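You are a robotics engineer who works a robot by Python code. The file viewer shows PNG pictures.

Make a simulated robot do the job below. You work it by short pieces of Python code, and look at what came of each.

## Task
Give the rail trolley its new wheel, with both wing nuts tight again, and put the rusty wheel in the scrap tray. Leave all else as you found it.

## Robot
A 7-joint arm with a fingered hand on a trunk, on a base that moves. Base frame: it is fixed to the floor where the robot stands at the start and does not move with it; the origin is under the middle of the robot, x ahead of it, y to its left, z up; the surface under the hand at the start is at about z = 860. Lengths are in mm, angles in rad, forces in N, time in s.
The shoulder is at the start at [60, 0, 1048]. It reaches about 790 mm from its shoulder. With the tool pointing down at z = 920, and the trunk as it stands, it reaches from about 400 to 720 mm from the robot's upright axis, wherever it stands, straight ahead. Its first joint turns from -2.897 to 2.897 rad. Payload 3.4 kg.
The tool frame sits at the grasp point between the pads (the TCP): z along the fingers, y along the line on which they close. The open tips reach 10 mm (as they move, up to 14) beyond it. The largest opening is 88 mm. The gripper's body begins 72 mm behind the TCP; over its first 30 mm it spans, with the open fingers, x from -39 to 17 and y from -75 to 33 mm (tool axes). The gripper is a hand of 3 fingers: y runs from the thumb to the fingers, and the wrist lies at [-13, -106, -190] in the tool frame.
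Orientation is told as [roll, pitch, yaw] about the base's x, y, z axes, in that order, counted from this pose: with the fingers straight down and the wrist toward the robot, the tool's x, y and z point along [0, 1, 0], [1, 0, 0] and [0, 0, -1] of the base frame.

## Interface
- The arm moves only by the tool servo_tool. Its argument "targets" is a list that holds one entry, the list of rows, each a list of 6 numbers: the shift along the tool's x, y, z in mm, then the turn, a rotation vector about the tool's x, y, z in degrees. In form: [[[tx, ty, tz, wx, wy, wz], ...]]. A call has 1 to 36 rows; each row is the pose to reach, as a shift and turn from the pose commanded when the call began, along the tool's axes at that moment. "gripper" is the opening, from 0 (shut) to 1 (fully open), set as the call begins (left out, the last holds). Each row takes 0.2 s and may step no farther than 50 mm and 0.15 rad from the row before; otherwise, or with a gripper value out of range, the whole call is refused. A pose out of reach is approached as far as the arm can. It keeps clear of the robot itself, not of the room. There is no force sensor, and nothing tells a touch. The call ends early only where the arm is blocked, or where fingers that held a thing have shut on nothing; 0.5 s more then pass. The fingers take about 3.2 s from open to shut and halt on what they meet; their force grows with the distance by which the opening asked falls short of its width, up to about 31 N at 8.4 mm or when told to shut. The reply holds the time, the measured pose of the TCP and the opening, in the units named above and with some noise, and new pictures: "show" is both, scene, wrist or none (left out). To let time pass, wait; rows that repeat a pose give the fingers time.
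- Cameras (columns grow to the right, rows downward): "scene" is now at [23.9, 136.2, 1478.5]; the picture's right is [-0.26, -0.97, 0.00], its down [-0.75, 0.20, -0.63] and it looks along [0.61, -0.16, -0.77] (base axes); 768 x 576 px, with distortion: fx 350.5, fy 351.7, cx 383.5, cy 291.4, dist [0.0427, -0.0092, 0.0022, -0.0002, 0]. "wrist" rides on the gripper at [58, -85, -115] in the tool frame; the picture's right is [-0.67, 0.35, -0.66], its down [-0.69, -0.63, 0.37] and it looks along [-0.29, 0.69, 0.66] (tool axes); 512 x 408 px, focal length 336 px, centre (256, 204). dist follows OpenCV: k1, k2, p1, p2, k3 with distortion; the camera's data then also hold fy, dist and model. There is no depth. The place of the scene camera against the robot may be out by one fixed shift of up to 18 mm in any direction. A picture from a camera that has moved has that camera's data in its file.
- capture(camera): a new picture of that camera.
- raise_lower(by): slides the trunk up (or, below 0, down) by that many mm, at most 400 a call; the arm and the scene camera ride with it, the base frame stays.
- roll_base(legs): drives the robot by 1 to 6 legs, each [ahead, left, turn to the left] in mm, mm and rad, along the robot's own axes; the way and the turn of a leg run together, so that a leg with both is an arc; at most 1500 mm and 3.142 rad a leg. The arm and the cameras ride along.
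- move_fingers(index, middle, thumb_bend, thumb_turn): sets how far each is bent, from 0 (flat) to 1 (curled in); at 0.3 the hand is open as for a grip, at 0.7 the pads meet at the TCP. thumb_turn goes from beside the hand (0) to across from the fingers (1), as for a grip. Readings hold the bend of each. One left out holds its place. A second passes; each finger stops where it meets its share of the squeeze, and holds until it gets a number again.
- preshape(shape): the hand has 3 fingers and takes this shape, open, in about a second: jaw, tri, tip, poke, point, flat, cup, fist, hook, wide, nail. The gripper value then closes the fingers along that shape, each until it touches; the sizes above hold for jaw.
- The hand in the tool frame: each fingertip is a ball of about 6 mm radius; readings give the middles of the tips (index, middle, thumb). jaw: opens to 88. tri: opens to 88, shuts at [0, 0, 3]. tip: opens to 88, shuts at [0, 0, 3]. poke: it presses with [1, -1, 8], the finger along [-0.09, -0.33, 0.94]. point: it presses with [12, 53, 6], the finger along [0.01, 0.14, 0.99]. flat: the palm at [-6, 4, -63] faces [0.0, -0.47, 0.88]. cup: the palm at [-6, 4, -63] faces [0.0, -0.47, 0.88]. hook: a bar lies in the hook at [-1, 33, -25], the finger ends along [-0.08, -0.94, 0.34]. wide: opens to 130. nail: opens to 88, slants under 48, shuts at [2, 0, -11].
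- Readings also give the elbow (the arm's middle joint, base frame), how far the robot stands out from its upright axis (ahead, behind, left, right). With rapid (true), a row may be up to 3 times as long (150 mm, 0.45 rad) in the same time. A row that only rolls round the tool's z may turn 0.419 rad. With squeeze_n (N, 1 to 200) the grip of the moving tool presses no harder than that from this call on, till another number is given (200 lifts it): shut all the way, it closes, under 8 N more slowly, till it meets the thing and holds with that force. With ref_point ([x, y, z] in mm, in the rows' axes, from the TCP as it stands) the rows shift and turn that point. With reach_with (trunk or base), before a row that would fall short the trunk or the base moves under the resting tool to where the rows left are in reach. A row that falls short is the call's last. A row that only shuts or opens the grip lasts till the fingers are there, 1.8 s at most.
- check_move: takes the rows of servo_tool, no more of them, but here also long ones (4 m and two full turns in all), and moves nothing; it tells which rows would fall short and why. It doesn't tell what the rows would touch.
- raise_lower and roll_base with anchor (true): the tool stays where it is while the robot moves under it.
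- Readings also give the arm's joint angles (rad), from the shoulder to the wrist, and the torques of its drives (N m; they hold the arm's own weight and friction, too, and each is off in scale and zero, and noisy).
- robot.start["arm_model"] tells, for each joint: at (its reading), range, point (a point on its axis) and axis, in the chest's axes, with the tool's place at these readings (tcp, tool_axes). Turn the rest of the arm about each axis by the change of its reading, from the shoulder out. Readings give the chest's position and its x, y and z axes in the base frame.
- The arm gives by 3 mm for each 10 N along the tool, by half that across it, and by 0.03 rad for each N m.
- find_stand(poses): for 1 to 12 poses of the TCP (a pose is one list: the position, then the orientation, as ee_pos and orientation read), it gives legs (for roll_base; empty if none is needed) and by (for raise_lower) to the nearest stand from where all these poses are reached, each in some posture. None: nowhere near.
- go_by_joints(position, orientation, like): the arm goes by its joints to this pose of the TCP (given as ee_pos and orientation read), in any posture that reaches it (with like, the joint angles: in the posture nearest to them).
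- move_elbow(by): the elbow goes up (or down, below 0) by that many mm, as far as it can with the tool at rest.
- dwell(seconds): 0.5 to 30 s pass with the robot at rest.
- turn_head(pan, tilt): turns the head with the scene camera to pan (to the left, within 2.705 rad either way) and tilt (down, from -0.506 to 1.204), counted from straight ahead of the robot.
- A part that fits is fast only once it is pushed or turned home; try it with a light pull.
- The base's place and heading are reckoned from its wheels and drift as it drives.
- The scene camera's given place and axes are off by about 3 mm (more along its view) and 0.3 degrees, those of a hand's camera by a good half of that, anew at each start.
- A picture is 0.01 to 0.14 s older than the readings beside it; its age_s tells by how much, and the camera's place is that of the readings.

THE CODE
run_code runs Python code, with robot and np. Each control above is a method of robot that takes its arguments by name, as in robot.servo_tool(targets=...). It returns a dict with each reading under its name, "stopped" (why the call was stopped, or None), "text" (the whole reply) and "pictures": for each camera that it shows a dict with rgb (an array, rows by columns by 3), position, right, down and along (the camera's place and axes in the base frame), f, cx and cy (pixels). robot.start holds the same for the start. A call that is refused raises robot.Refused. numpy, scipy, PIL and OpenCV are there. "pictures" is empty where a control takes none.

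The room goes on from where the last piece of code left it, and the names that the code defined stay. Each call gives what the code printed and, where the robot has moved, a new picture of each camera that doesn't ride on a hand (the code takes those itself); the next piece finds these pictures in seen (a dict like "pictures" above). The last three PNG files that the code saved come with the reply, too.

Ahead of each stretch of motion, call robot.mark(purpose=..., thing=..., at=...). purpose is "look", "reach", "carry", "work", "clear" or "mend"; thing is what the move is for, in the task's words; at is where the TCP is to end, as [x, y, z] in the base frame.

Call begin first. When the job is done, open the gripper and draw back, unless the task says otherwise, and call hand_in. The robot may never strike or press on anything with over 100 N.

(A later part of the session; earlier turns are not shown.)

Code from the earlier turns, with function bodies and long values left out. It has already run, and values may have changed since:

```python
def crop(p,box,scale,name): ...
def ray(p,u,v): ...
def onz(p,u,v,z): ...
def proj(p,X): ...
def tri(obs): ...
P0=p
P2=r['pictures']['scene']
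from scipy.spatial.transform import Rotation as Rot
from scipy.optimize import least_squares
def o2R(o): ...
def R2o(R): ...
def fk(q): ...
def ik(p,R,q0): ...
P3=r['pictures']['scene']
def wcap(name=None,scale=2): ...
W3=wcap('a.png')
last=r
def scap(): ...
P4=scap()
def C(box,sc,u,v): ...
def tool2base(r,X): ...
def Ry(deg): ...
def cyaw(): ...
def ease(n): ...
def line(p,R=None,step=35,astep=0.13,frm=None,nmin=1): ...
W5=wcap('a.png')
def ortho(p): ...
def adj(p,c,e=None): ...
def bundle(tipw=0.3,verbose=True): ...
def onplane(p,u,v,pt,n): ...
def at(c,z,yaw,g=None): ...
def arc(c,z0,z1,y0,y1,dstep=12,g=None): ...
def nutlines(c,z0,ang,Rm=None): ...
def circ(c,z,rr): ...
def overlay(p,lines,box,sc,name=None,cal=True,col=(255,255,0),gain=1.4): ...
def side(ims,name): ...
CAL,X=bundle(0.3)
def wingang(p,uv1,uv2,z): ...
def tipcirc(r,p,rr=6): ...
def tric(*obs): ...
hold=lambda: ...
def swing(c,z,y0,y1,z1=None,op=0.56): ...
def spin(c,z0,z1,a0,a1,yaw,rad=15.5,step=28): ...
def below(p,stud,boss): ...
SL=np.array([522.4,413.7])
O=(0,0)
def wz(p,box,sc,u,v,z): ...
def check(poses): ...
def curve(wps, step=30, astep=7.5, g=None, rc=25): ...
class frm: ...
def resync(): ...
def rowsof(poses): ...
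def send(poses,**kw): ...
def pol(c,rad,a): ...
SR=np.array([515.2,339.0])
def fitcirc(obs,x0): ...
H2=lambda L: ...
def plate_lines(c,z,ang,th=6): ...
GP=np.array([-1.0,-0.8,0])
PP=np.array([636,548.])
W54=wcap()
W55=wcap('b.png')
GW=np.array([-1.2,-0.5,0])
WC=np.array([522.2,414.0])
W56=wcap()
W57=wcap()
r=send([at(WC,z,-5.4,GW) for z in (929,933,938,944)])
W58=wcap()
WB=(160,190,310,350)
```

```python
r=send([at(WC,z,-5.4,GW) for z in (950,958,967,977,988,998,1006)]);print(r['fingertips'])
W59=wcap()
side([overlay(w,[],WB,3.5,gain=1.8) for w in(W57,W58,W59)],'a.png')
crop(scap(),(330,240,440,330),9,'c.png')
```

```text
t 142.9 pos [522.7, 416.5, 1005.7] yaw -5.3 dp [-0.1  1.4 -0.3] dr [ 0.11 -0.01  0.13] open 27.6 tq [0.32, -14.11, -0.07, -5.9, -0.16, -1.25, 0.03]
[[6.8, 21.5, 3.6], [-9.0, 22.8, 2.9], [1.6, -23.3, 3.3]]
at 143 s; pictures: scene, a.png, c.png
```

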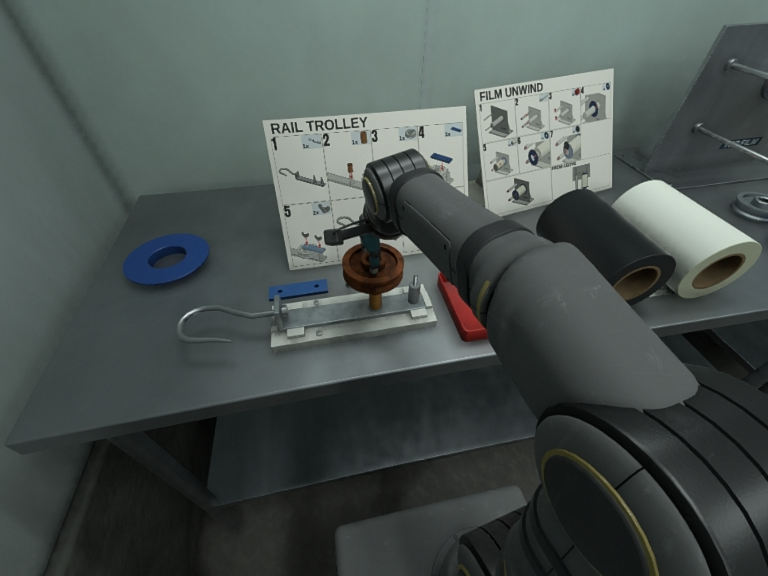

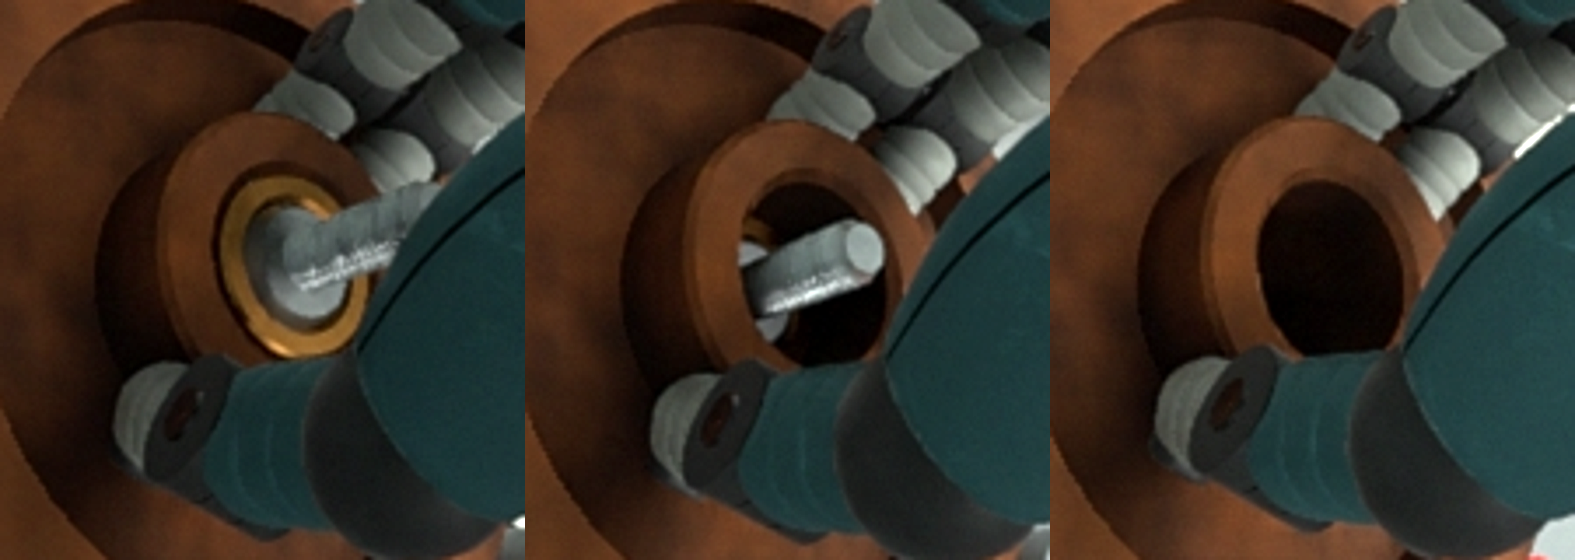

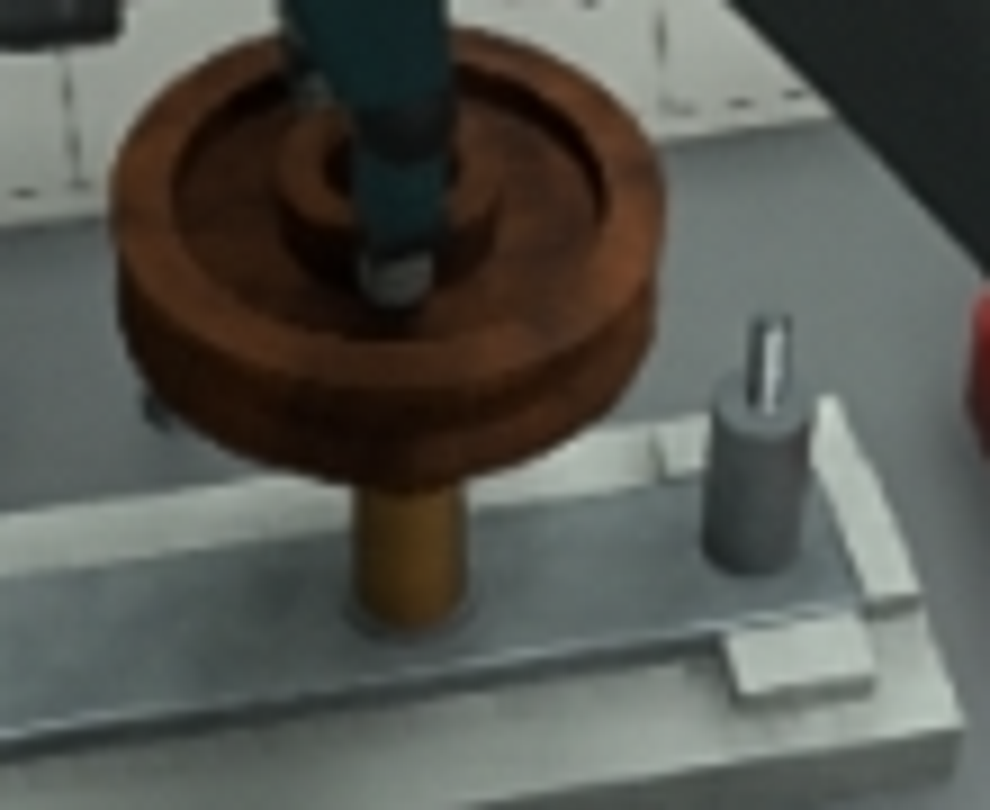

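```python
print(tric((W5,C(O,2,331,285)),(W3,C(O,2,404,636))),tric((W5,C(O,2,331,285)),(W55,C(O,2,646,690))))
TC=np.array([491,184.])
r=send(curve([(517,360,1012,-8),(496,225,1005,-18),(*TC,975,-20),(*TC,945,-20)],g=GW,step=26));print(r['fingertips'])
W60=wcap('a.png')
```

```text
(array([573.73 , 253.821, 867.058]), [7.472201452968573, 7.472201452968617]) (array([569.309, 270.295, 889.83 ]), [9.84322116944791, 9.84322116944791])
t 146.7 pos [491.8, 186.2, 945.3] yaw -20.1 dp [-0.1  1.2  0.3] dr [-0.23  0.21 -0.05] open 27.4 tq [-0.19, -14.9, 0.23, -6.08, 0.33, -1.08, 0.09]
[[6.8, 21.5, 3.6], [-9.0, 22.8, 2.9], [1.0, -22.8, 1.5]]
at 147 s; pictures: scene, a.png
```

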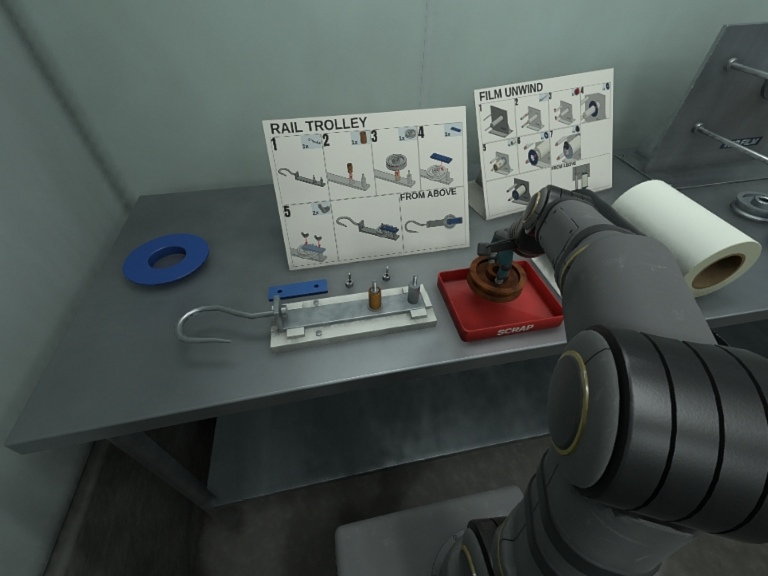

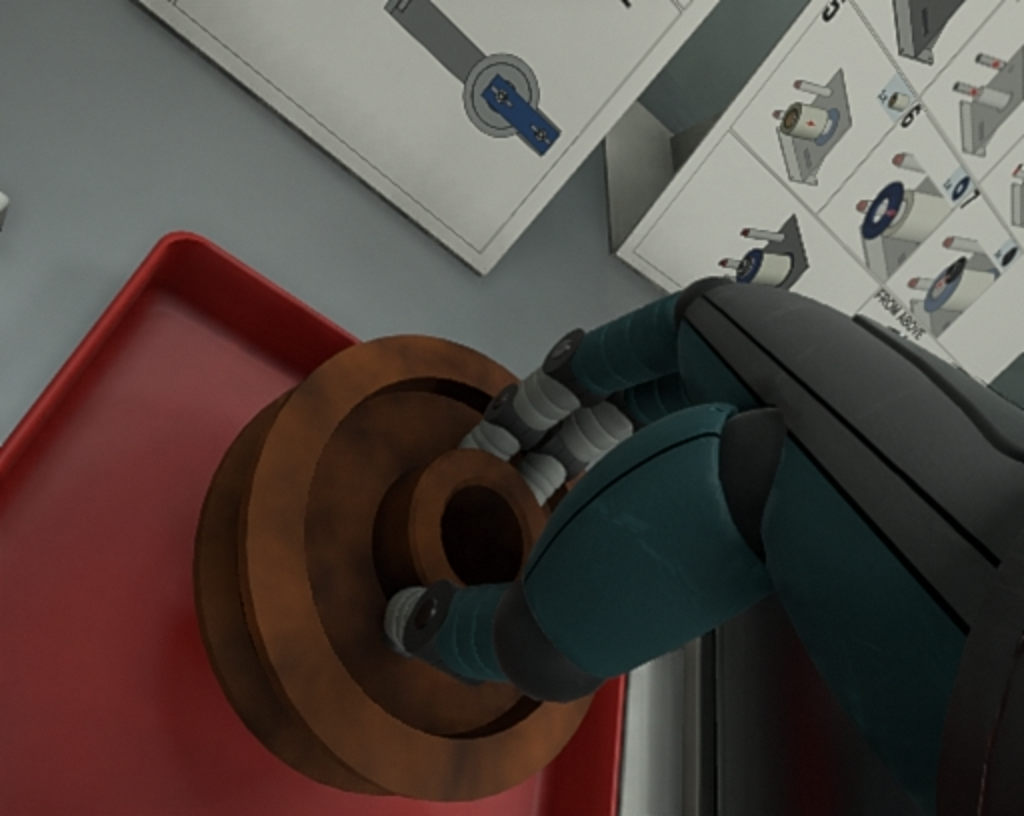

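```python
P5=scap()
# scene camera shift from known points
crop(P5,(250,250,580,360),4,'b.png')
print([wz(W60,O,2,*uv,890) for uv in[(200,235),(358,338),(160,240),(0,448),(626,690),(619,810)]])
print([wz(W5,O,2,*uv,890) for uv in[(340,270),(495,124),(520,126),(645,280),(540,492),(585,470),(345,308),(520,485)]])
print([onz(P5,*uv,890).round() for uv in[(438,272),(528,261),(565,315),(463,333)]],onz(P5,375,283,955.4),onz(P5,416,277,955.4))
```

```text
[array([575.1, 257.6, 890. ]), array([570.6, 202.1, 890. ]), array([566.2, 265.8, 890. ]), array([494.7, 272.6, 890. ]), array([488. ,  64.5, 890. ]), array([449.3,  67.5, 890. ])]
[array([572.5, 273.1, 890. ]), array([555.8,  82.6, 890. ]), array([541.8,  59.5, 890. ]), array([403.7,  74.3, 890. ]), array([432.4, 296.5, 890. ]), array([409. , 263.5, 890. ]), array([560.9, 288.5, 890. ]), array([444.8, 301.4, 890. ])]
[array([558., 264., 890.]), array([535.,  67., 890.]), array([384.,  88., 890.]), array([399., 284., 890.])] [500.626 415.893 955.4  ] [494.075 341.774 955.4  ]
at 147 s; pictures: b.png
```

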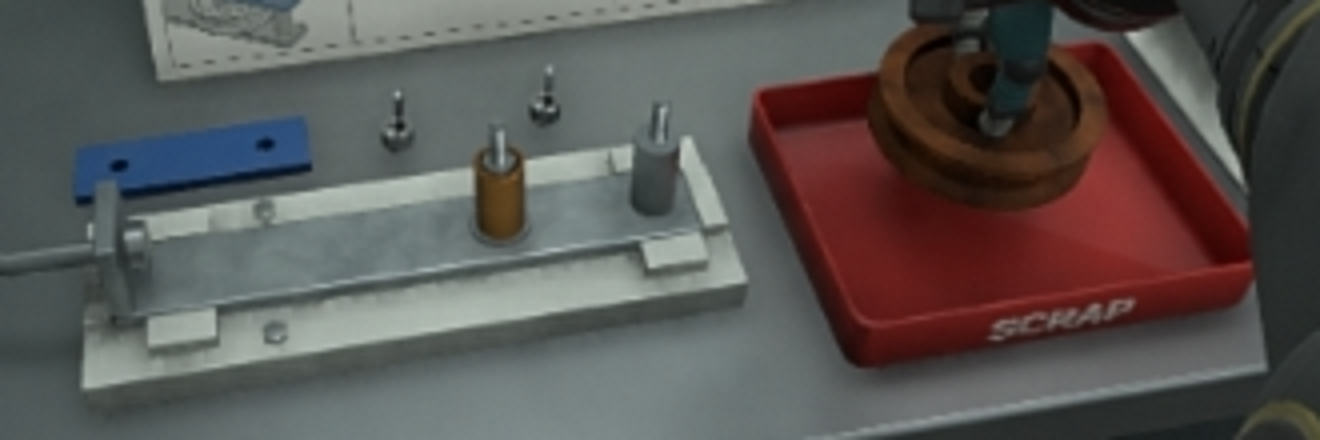

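```python
TC=np.array([491,180.])
r=send([at(TC,z,-20,GW) for z in (935,922,912,905,901,898.5)]);print(r['fingertips'])
W61=wcap()
side([overlay(w,[],WB,4,gain=1.8) for w in(W60,W61)],'a.png')
```

```text
t 148.4 pos [491.8, 180.2, 901.4] yaw -20.1 dp [-0.1 -0.8  2.9] dr [-0.23  0.21 -0.05] open 27.7 tq [0.49, -12.19, -0.61, -4.8, 0.13, -0.68, 0.02]
[[5.3, 21.8, 3.0], [-9.0, 22.8, 2.9], [1.0, -22.8, 1.5]]
at 148 s; pictures: scene, a.png
```

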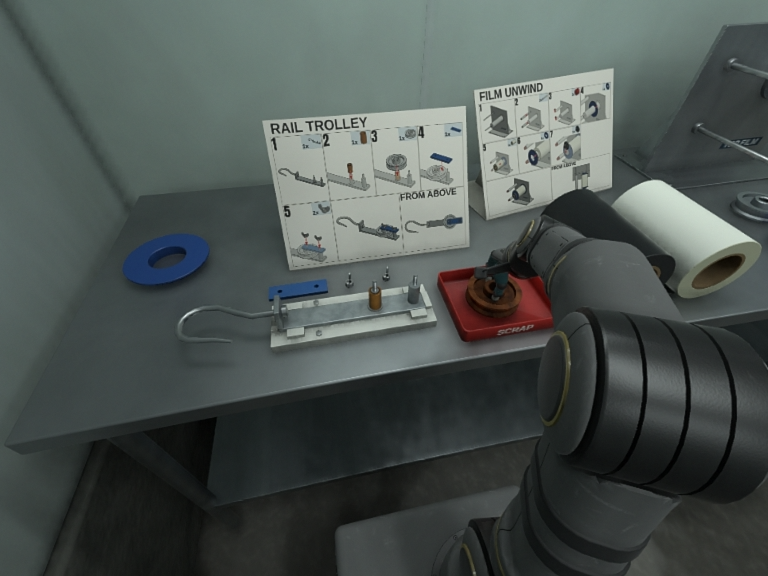

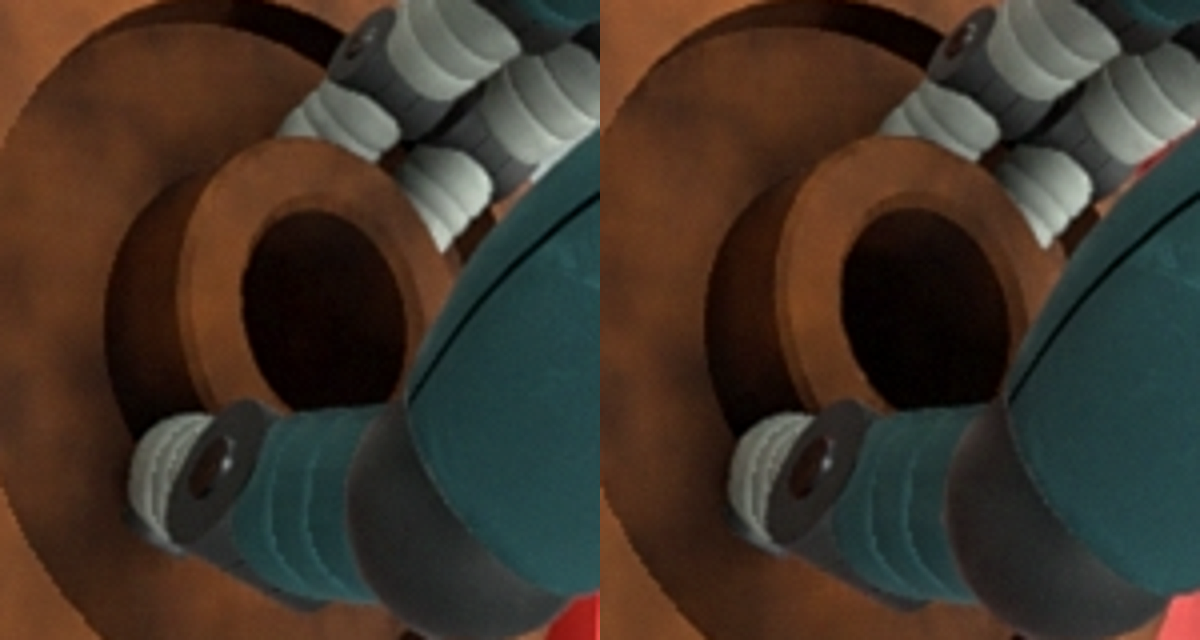

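```python
robot.mark(purpose='clear',thing='rusty wheel',at=[491,180,960])
r=send([at(TC,z,-20,GW) for z in (898.5,901,905,915,935,960)],gripper=0.56)
W62=wcap('a.png')
print('low tip',tri([(P0,626,197),(P2,361,237),(P3,759,210)]))
print('low base',tri([(P0,568,140),(P2,299,208),(P3,677,162),(P4,698,127)]))
print('up tip',tri([(P0,660,134),(P2,353,188)]))
print('up base',tri([(P0,586,78),(P2,284,161),(P3,704,110)]))
print('mandrel',tri([(P0,742,148),(P2,406,181)]))
print('wheel',tri([(P2,363.5,254.5),(P3,734,234),(P4,762,202)]),onz(P2,363.5,254.5,900),onz(P3,734,234,900))
crop(P3,(600,60,768,300),4,'b.png')
```

```text
t 151.8 pos [492.3, 180.7, 960.4] yaw -20.1 dp [ 0.4 -0.3  0.4] dr [ 0.27 -0.1  -0.05] open 48.4 tq [0.31, -8.45, 0.1, -3.6, 0.16, -0.43, -0.02]
low tip (array([ 533.725, -563.801,  991.405]), [0.7667230517067418, 2.804951944280008, 2.451689752525484])
low base (array([ 785.707, -578.338,  996.377]), [1.7274843969936848, 1.9384048703518229, 2.2494982791537965, 2.0765094398434063])
up tip (array([ 508.048, -513.493, 1153.783]), [0.5151574486009399, 0.5151574486009499])
up base (array([ 782.026, -551.867, 1145.702]), [3.0114864176837433, 1.0968591400058119, 2.931180815646298])
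mandrel (array([ 480.599, -701.198, 1113.128]), [0.2887915615577605, 0.2887915615575818])
wheel (array([ 560.765, -606.707,  894.778]), [1.6748779395512434, 1.274107562746914, 1.5150254961334517]) [ 558.139 -601.886  900.   ] [ 555.688 -597.908  900.   ]
at 152 s; pictures: scene, a.png, b.png
```

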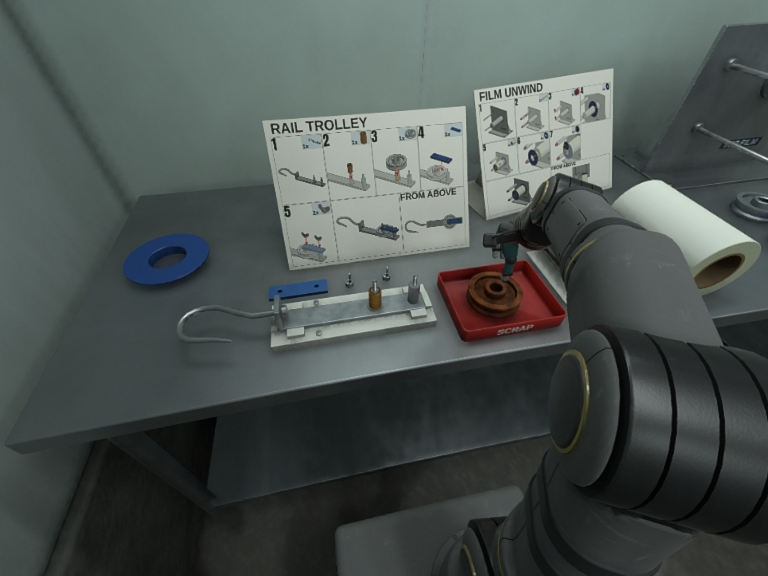

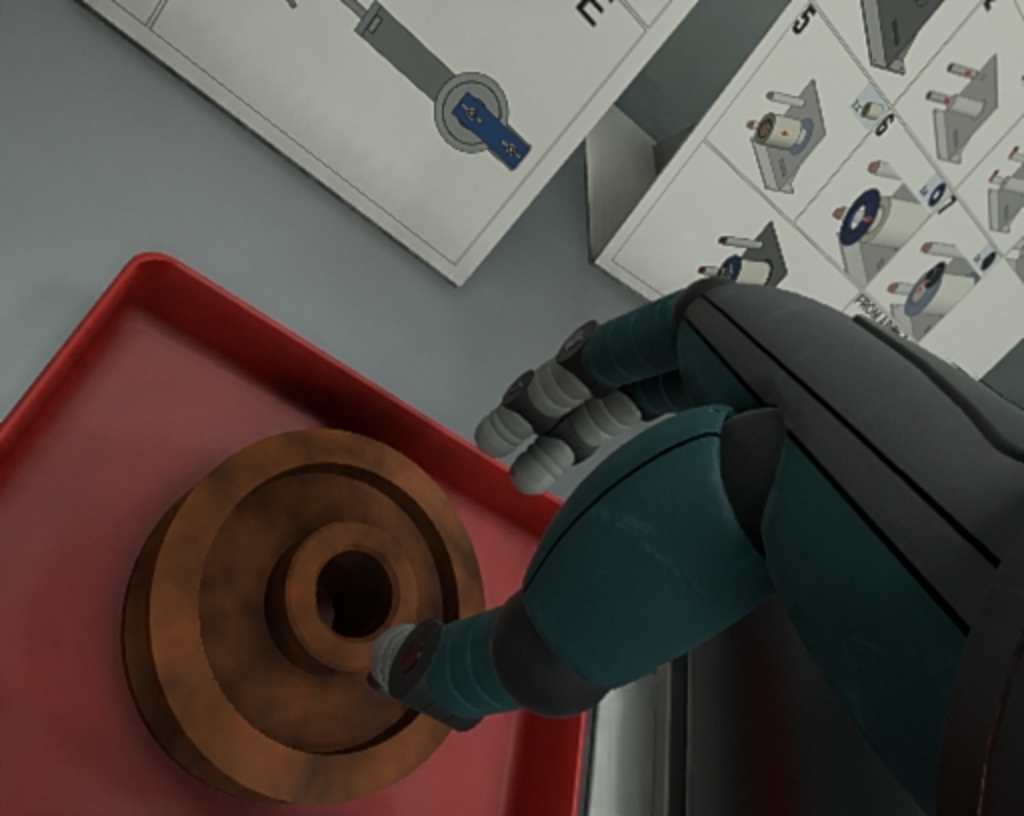

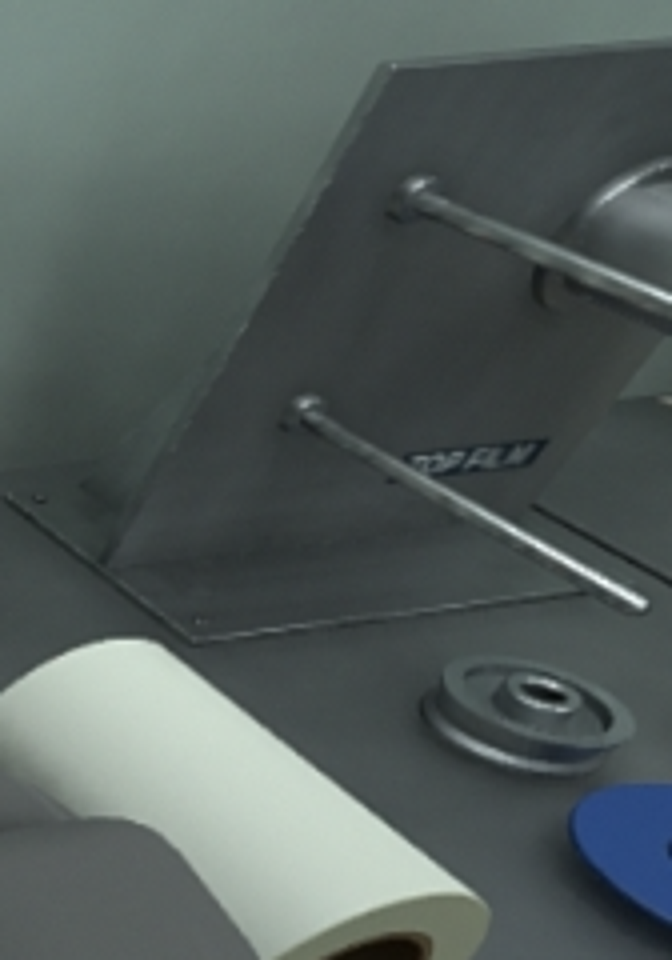

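```python
def rob2base(a,l):
    x,y,h=last['robot x, y, heading'];return np.array([x+a*np.cos(h)-l*np.sin(h),y+a*np.sin(h)+l*np.cos(h)])
robot.mark(purpose='reach',thing='new wheel',at=[578,-604,897])
q=rob2base(450,-140)
r=send(curve([(*TC,1010,-14),(*q,1050,-5.4)],g=GW))
print(r['stands out'],r['robot x, y, heading'])
HOME=r['robot x, y, heading']
r=robot.roll_base(legs=[[0,-800,0]]);last=r
print(r['text'])
P6=r['pictures']['scene'];W63=wcap('a.png')
resync()
```

```text
t 153.2 pos [467.0, 211.3, 1051.0] yaw -5.4 dp [ 1.6 -0.2  1. ] dr [-0.15 -0.33  0.01] open 48.4 tq [-0.07, -7.83, 0.16, -3.53, 0.33, -0.32, -0.01]
[507.0, 245.0, 261.0, 260.0] [30.1, 392.4, -0.095]
time_s: 157.4
ee_pos: [388.4, -581.2, 1049.9]
orientation: [-0.001, -0.003, -0.099]
opening: 48.4
shape: jaw
bend: [0.48, 0.48, 0.48, 1.0]
fingertips: [[4.5, 31.0, 2.4], [-9.5, 29.7, 2.7], [-0.3, -32.2, 2.2]]
joint angles: [0.129, -0.098, -0.339, 1.677, 0.3, 0.988, -0.571]
joint torques: [0.08, -7.43, 0.39, -3.49, 0.22, -0.36, 0.0]
elbow: [17.1, -411.3, 1207.4]
trunk travel left (down, up): [-420.0, 170.0]
robot x, y, heading: [-42.6, -397.4, -0.099]
stands out: [506.0, 245.0, 261.0, 263.0]
chest position: [-44.6, -394.8, 946.8]
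chest axes: [[0.9948, -0.1019, 0.0005], [0.1019, 0.9948, 0.0005], [-0.0006, -0.0005, 1.0]]
head pan, tilt: [-0.201, 0.799]
resync 16 [-0.855  0.995  0.308 -0.    -0.001 -0.001] 0.26292949687673106
at 157 s; pictures: scene, a.png
```

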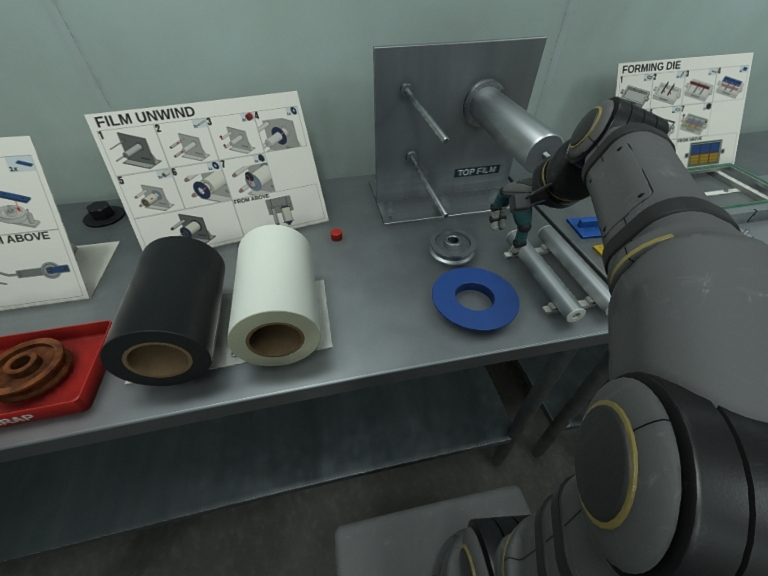

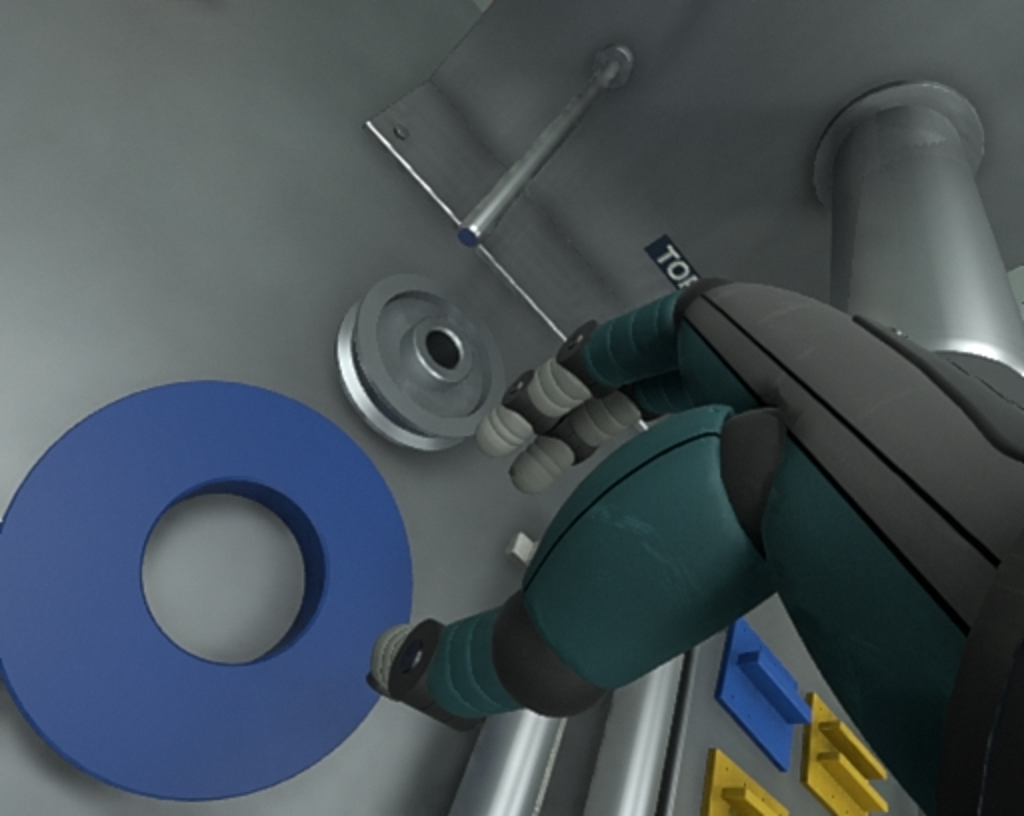

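```python
bS=(250,250)
def pl(c,z,i,j,ang=-5.4):
    a=np.radians(ang);return np.r_[c,z]+i*np.array([-np.sin(a),np.cos(a),0])+j*np.array([np.cos(a),np.sin(a),0])
KP=[(P5,C(bS,4,498,125),np.r_[SL,955.4]),(P5,C(bS,4,661,104),np.r_[SR,955.4]),(P5,C(bS,4,120,165),pl(PP,866,37.5,0)),(P5,C(bS,4,266,144),pl(PP,866,-37.5,0)),
 (P5,C(bS,4,158,81),np.array([701.4,558.5,863])),(P3,(376,319.5),np.array([523.8,413.4,950])),(P4,C((320,220),7,380,440),np.array([523.8,413.4,951])),
 (P4,C((320,220),7,513,130),np.array([496.4,371,1025.8])+o2R([0,-0.003,-0.092])@[5.4,48.7,2.3]),(P4,C((320,220),7,640,400),np.array([496.4,371,1025.8])+o2R([0,-0.003,-0.092])@[0.4,-50,1.5]))]
def sadj(p,c,h=-0.095):
    q=dict(p);Rz=Rot.from_euler('z',h).as_matrix();q['position']=p['position']+Rz@c[:3]
    q['right'],q['down'],q['along']=(ortho(p)@Rot.from_rotvec(c[3:]).as_matrix()).T;return q
rr=least_squares(lambda c: np.r_[np.concatenate([proj(sadj(p,c),X_)[0]-uv for p,uv,X_ in KP])/0.7,c[:3]/12,c[3:]/0.005],np.zeros(6),x_scale='jac')
SC=rr.x;print(SC,rr.fun.round(1))
sp=sadj(P6,SC);wp=adj(W63,CAL)
print('low tip',tri([(sp,443,213),(wp,*C(O,2,468,237))]))
print('low base',tri([(sp,412,156),(wp,*C(O,2,613,67))]))
print('wheel',tri([(sp,453,239.5),(wp,*C(O,2,443,348))]),wz(W63,O,2,443,348,900))
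print('disc',tri([(sp,475,297),(wp,*C(O,2,234,571))]))
print('base corner',tri([(sp,384,222),(wp,*C(O,2,367,122))]))
print('mandrel base',tri([(sp,486,104),(wp,*C(O,2,897,165))]))
p0=sadj(P0,SC,0);p2=sadj(P2,SC,0);p3=sadj(P3,SC)
print('low tip',tri([(p0,626,197),(p2,361,237),(sp,443,213)]))
print('up tip',tri([(p0,660,134),(p2,353,188),(sp,446,139)]))
print('up base',tri([(p0,586,78),(p2,284,161),(sp,406,88)]))
print('mandrel pin',tri([(p0,745,150),(p2,408,182),(sp,547,155)]))
print('mandrel face',tri([(p0,738,146),(p2,403,180),(sp,543,152)]))
crop(P6,(380,60,640,340),4,'b.png')
```

```text
Traceback (most recent call last):
  File "code63", line 7
    (P4,C((320,220),7,513,130),np.array([496.4,371,1025.8])+o2R([0,-0.003,-0.092])@[5.4,48.7,2.3]),(P4,C((320,220),7,640,400),np.array([496.4,371,1025.8])+o2R([0,-0.003,-0.092])@[0.4,-50,1.5]))]
                                                                                                                                                                                                ^
SyntaxError: closing parenthesis ')' does not match opening parenthesis '[' on line 5
at 157 s; pictures: none, as the robot has not moved
```

```python
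bS=(250,250)
def pl(c,z,i,j,ang=-5.4):
    a=np.radians(ang);return np.r_[c,z]+i*np.array([-np.sin(a),np.cos(a),0])+j*np.array([np.cos(a),np.sin(a),0])
t4=lambda v: np.array([496.4,371,1025.8])+o2R([0,-0.003,-0.092])@v
KP=[(P5,C(bS,4,498,125),np.r_[SL,955.4]),(P5,C(bS,4,661,104),np.r_[SR,955.4]),(P5,C(bS,4,120,165),pl(PP,866,37.5,0)),(P5,C(bS,4,266,144),pl(PP,866,-37.5,0)),
 (P5,C(bS,4,158,81),np.array([701.4,558.5,863])),(P3,(376,319.5),np.array([523.8,413.4,950])),(P4,C((320,220),7,380,440),np.array([523.8,413.4,951])),
 (P4,C((320,220),7,513,130),t4([5.4,48.7,2.3])),(P4,C((320,220),7,640,400),t4([0.4,-50,1.5]))]
def sadj(p,c,h=-0.095):
    q=dict(p);Rz=Rot.from_euler('z',h).as_matrix();q['position']=p['position']+Rz@c[:3]
    q['right'],q['down'],q['along']=(ortho(p)@Rot.from_rotvec(c[3:]).as_matrix()).T;return q
rr=least_squares(lambda c: np.r_[np.concatenate([proj(sadj(p,c),X_)[0]-uv for p,uv,X_ in KP])/0.7,c[:3]/12,c[3:]/0.005],np.zeros(6),x_scale='jac')
SC=rr.x;print(SC,rr.fun.round(1))
sp=sadj(P6,SC);wp=adj(W63,CAL)
print('low tip',tri([(sp,443,213),(wp,*C(O,2,468,237))]))
print('low base',tri([(sp,412,156),(wp,*C(O,2,613,67))]))
print('wheel',tri([(sp,453,239.5),(wp,*C(O,2,443,348))]),wz(W63,O,2,443,348,900))
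print('disc',tri([(sp,475,297),(wp,*C(O,2,234,571))]))
print('base corner',tri([(sp,384,222),(wp,*C(O,2,367,122))]))
print('mandrel base',tri([(sp,486,104),(wp,*C(O,2,897,165))]))
p0=sadj(P0,SC,0);p2=sadj(P2,SC,0);p3=sadj(P3,SC)
print('low tip',tri([(p0,626,197),(p2,361,237),(sp,443,213)]))
print('up tip',tri([(p0,660,134),(p2,353,188),(sp,446,139)]))
print('up base',tri([(p0,586,78),(p2,284,161),(sp,406,88)]))
print('mandrel pin',tri([(p0,745,150),(p2,408,182),(sp,547,155)]))
print('mandrel face',tri([(p0,738,146),(p2,403,180),(sp,543,152)]))
crop(P6,(380,60,640,340),4,'b.png')
```

```text
[15.593 -1.471  0.862 -0.    -0.001 -0.001] [-0.2  0.3  0.4 -0.4 -0.3  0.4  0.   0.5  0.7  0.5 -1.8 -1.1  0.3 -0.2
  0.7 -0.1 -0.1  0.1  1.3 -0.1  0.1 -0.  -0.2 -0.1]
low tip (array([ 564.469, -561.309,  980.776]), [3.4915467144314114, 3.4915467144315513])
low base (array([ 809.738, -583.521,  990.655]), [1.2214003346389848, 1.2214003346388502])
wheel (array([ 578.45 , -602.701,  897.817]), [0.3842947384081855, 0.3842947384082533]) [ 575.7 -602.   900. ]
disc (array([ 412.06 , -573.659,  886.579]), [0.4786187515287339, 0.47861875152864375])
base corner (array([ 729.408, -486.172,  867.077]), [2.2898344789468514, 2.2898344789469602])
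mandrel base (array([ 785.948, -750.369, 1100.733]), [0.3285275756930648, 0.32852757569300256])
low tip (array([ 532.266, -542.823, 1007.753]), [1.2236909416947277, 1.8984013577848171, 0.7595578368248038])
up tip (array([ 538.066, -531.675, 1145.887]), [0.5222435486131786, 1.5010596950289714, 1.168286438097991])
up base (array([ 804.956, -558.305, 1145.203]), [1.666676225651005, 2.160423165197135, 0.5055172014851051])
mandrel pin (array([ 487.644, -697.28 , 1116.42 ]), [0.6529653210896823, 1.5212853923796066, 2.148627086941301])
mandrel face (array([ 507.865, -705.193, 1113.017]), [0.8408499489748607, 0.5042543256041702, 1.0043759995127985])
at 157 s; pictures: b.png
```

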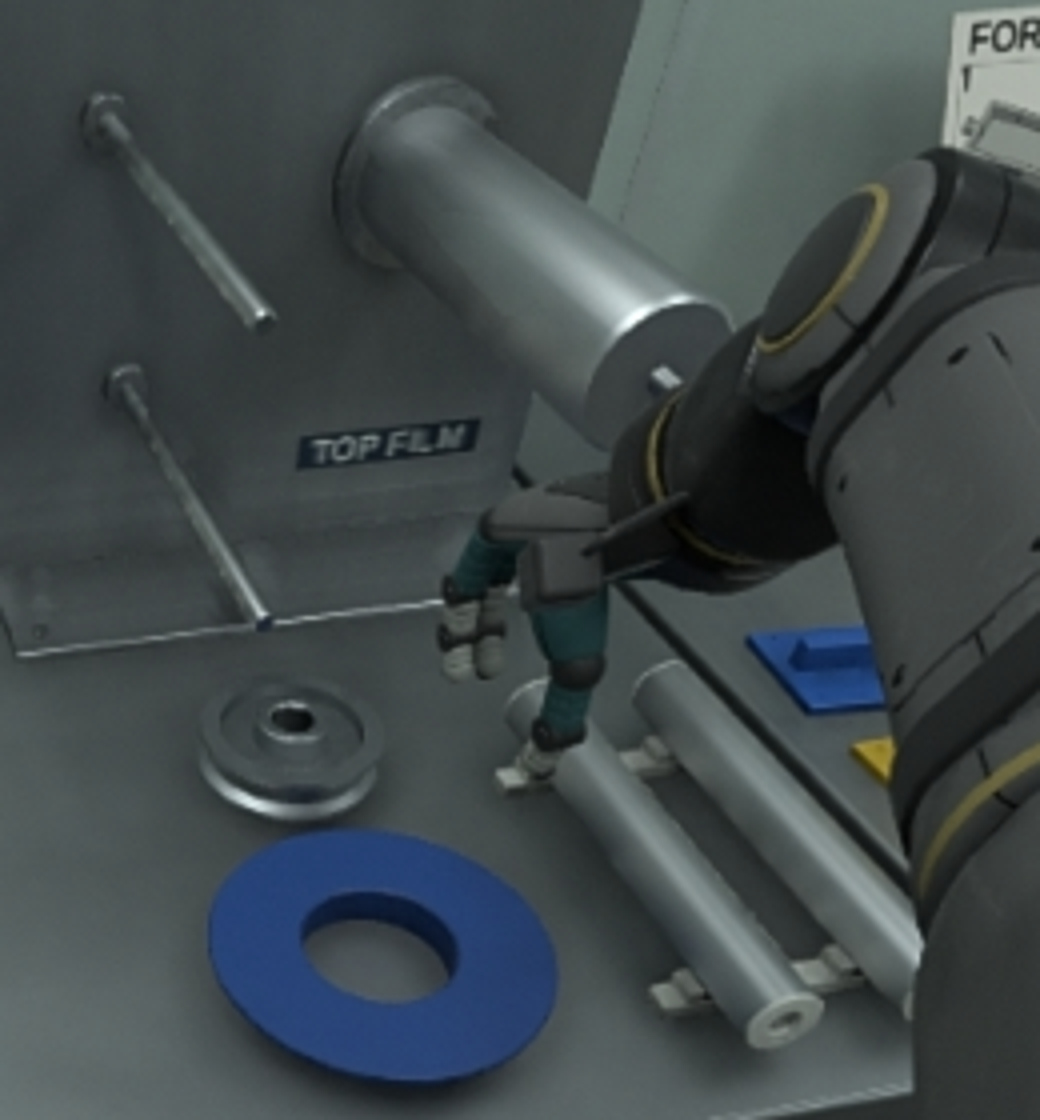

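```python
print('low tip',tri([(sp,445.5,215.3),(wp,*C(O,2,468,237))]))
NW=np.array([576,-602.]);YW=-5.7
ah=np.array([np.cos(np.radians(YW)),np.sin(np.radians(YW))]);lf=np.array([-ah[1],ah[0]])
r=send(curve([(*(NW-130*ah),945,YW),(*(NW-60*ah),925,YW)],g=GW,rc=45))
W64=wcap('a.png');P7=scap();crop(P7,(380,60,640,340),4,'b.png')
```

```text
low tip (array([ 550.428, -559.098,  987.793]), [0.8056896561052106, 0.8056896561053999])
t 160.0 pos [517.3, -592.2, 926.7] yaw -5.7 dp [0.4 2.7 1.7] dr [-0.06 -0.05  0.03] open 48.4 tq [0.67, -14.45, -0.59, -3.55, 0.21, -0.31, -0.03]
at 160 s; pictures: scene, a.png, b.png
```

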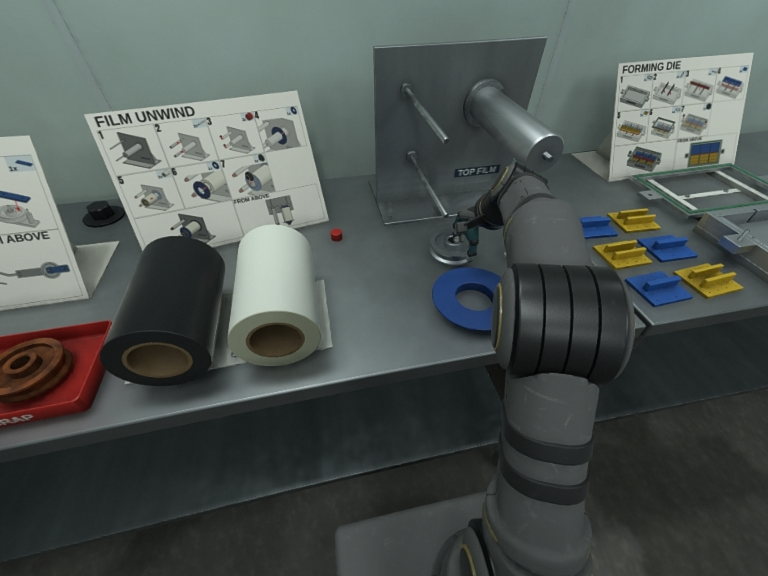

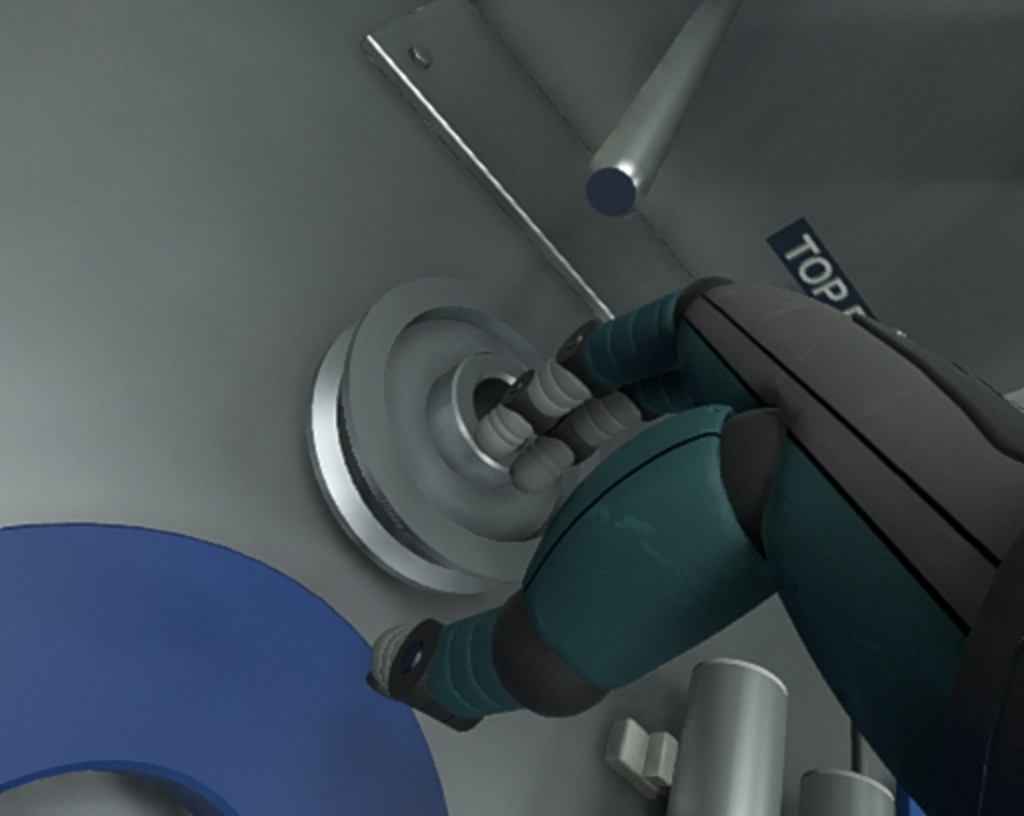

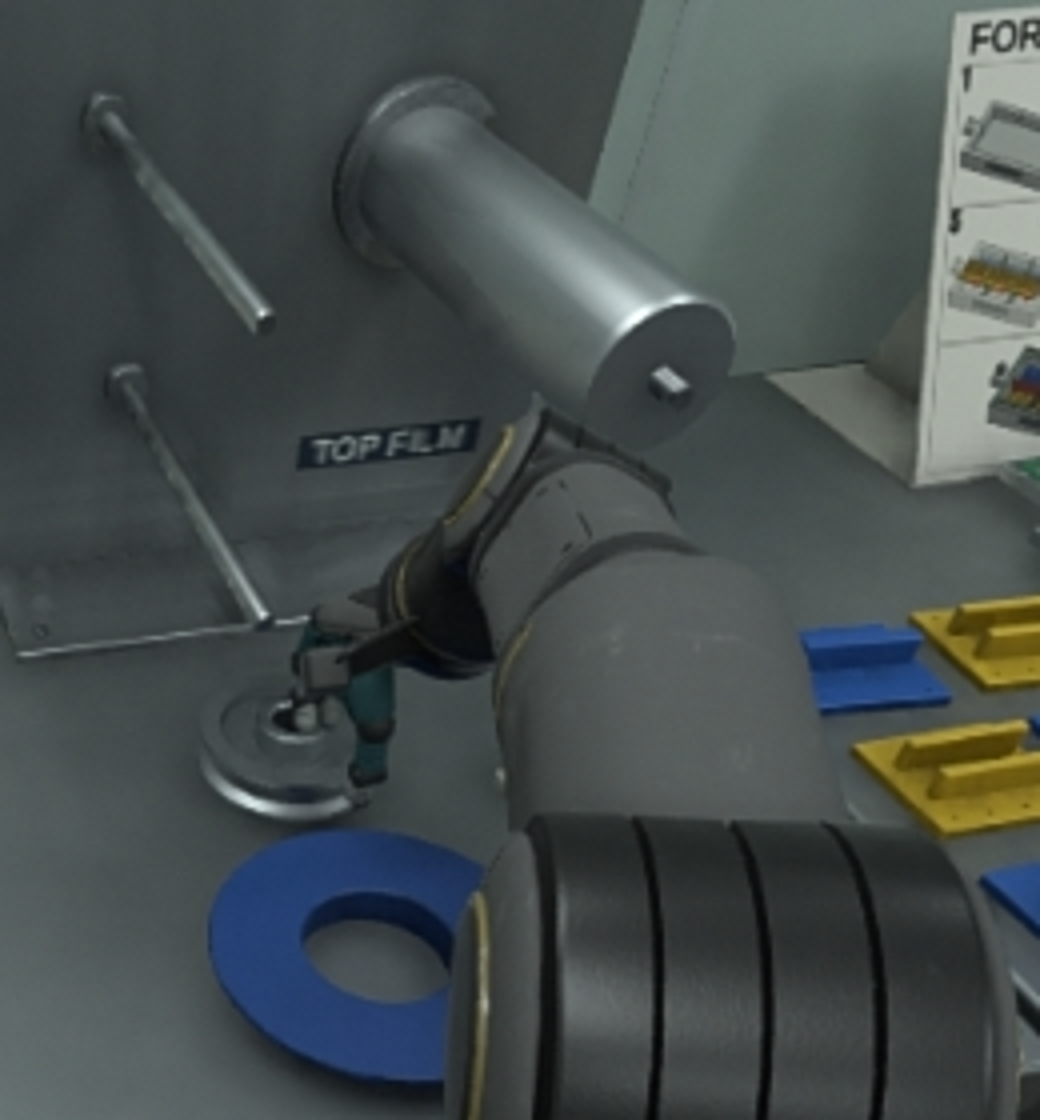

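```python
rt,e=tric((W63,C(O,2,468,237)),(W64,C(O,2,611,191)));print(rt,e)
print('outer',fitcirc([(W63,H2([(412,273),(357,340),(380,395),(440,436),(470,310),(506,380)])),(W64,H2([(440,277),(380,298),(347,385),(375,480),(440,553),(500,580)]))],[576,-602,894,52]))
print('inner',fitcirc([(W63,H2([(415,291),(374,340),(400,393),(450,417),(490,375)])),(W64,H2([(450,306),(400,335),(385,390),(420,480),(500,539)]))],[576,-602,894,41]))
def wheel_lines(c,zt): return [circ(c,zt,21),circ(c,zt,13),circ(c,zt-6,52),circ(c,zt-6,41.3),circ(c,zt-33,52),circ(c,zt-14,21)]
overlay(W64,wheel_lines(NW,900),(140,120,320,310),5,'a.png')
mf=tri([(p0,738,146),(p2,403,180),(sp,*C((380,60),4,662,376))])[0]
for n,v in(('rod',rt),('mandrel',mf)): print(n,(v[:2]-NW)@ah,(v[:2]-NW)@lf,v[2]-897)
print(last['joint angles'],last['elbow'])
check([at(NW,915,YW,GW),at(NW,896,YW,GW)])
```

```text
[ 545.41  -557.271  991.122] [1.0534785264355575, 1.0534785264354998]
outer (array([ 588.8, -606.3,  879.8,   54.6]), np.float64(1.4))
inner (array([ 590.6, -606.7,  879.1,   42.6]), np.float64(1.22))
rod -34.881313543508185 41.469896127068886 94.12217335661433
mandrel -50.05354938997323 -119.77768977945064 210.31152919368833
[0.133, 0.414, -0.291, 1.466, 0.52, 0.719, -0.665] [142.8, -442.9, 1175.1]
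every row is in reach
fingertips at the last pose, as now bent (base frame): [[608.0, -599.0, 893.0], [606.0, -613.0, 893.0], [546.0, -598.0, 894.0]]
at 160 s; pictures: scene, a.png
```

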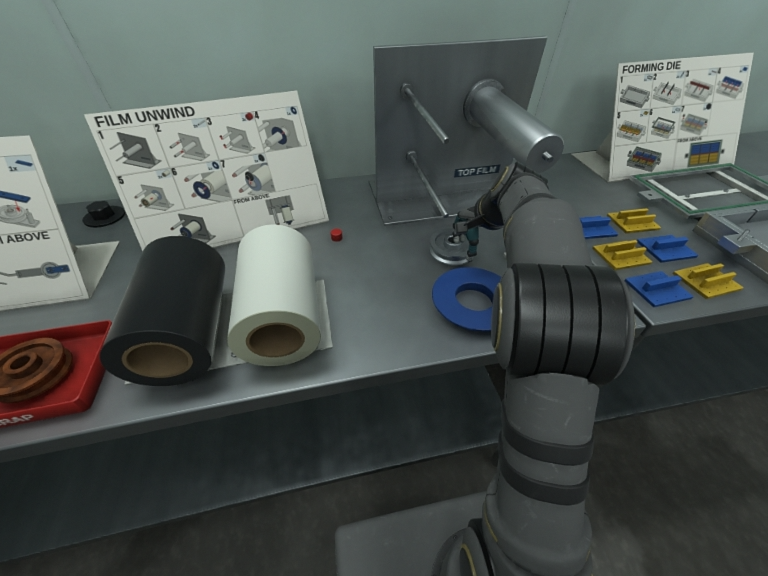

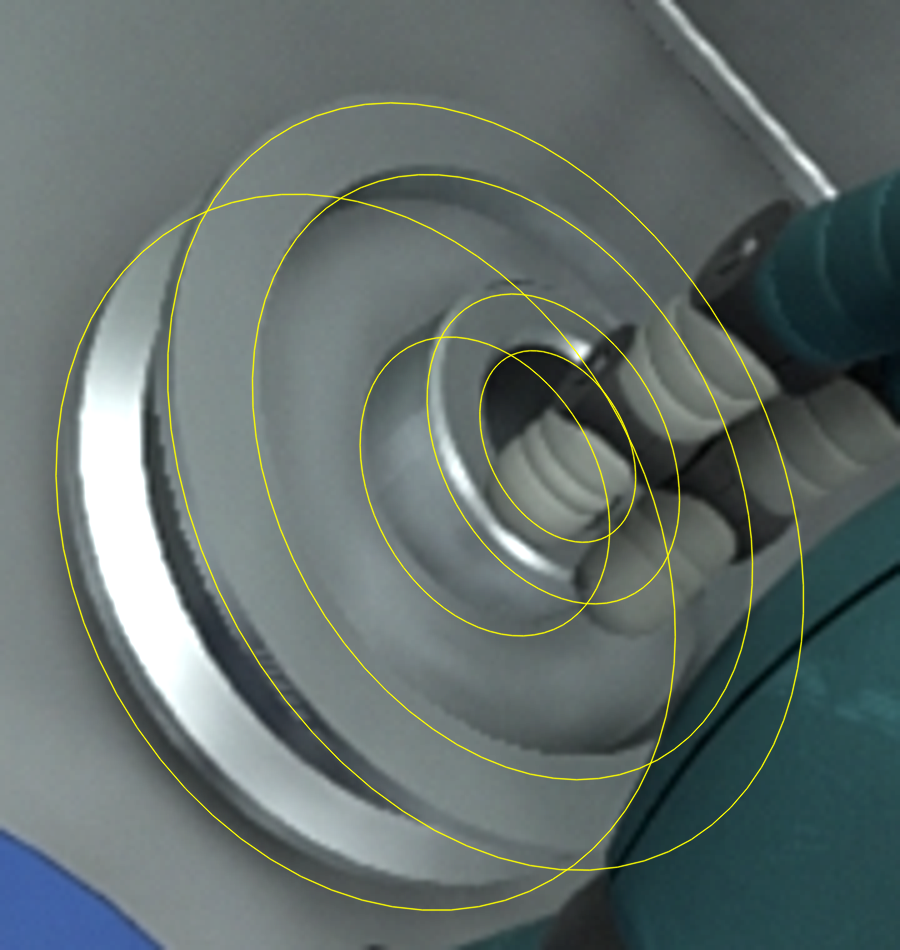

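```python
NW=np.array([578.5,-602.])
r=send(line(*at(NW,916,YW,GW),step=16))
W65=wcap();P8=scap();crop(P8,(380,60,640,340),4,'b.png')
WB2=(80,160,320,408)
side([overlay(W65,[],WB2,3.3,gain=1.5),overlay(W65,wheel_lines(NW,900),WB2,3.3,gain=1.5)],'a.png')
```

```text
t 161.5 pos [579.5, -601.3, 915.1] yaw -5.7 dp [ 0.4 -0.4 -0.9] dr [-0.06  0.01 -0.03] open 48.4 tq [0.25, -16.32, -0.49, -3.5, 0.3, -0.43, -0.01]
at 162 s; pictures: scene, b.png, a.png
```

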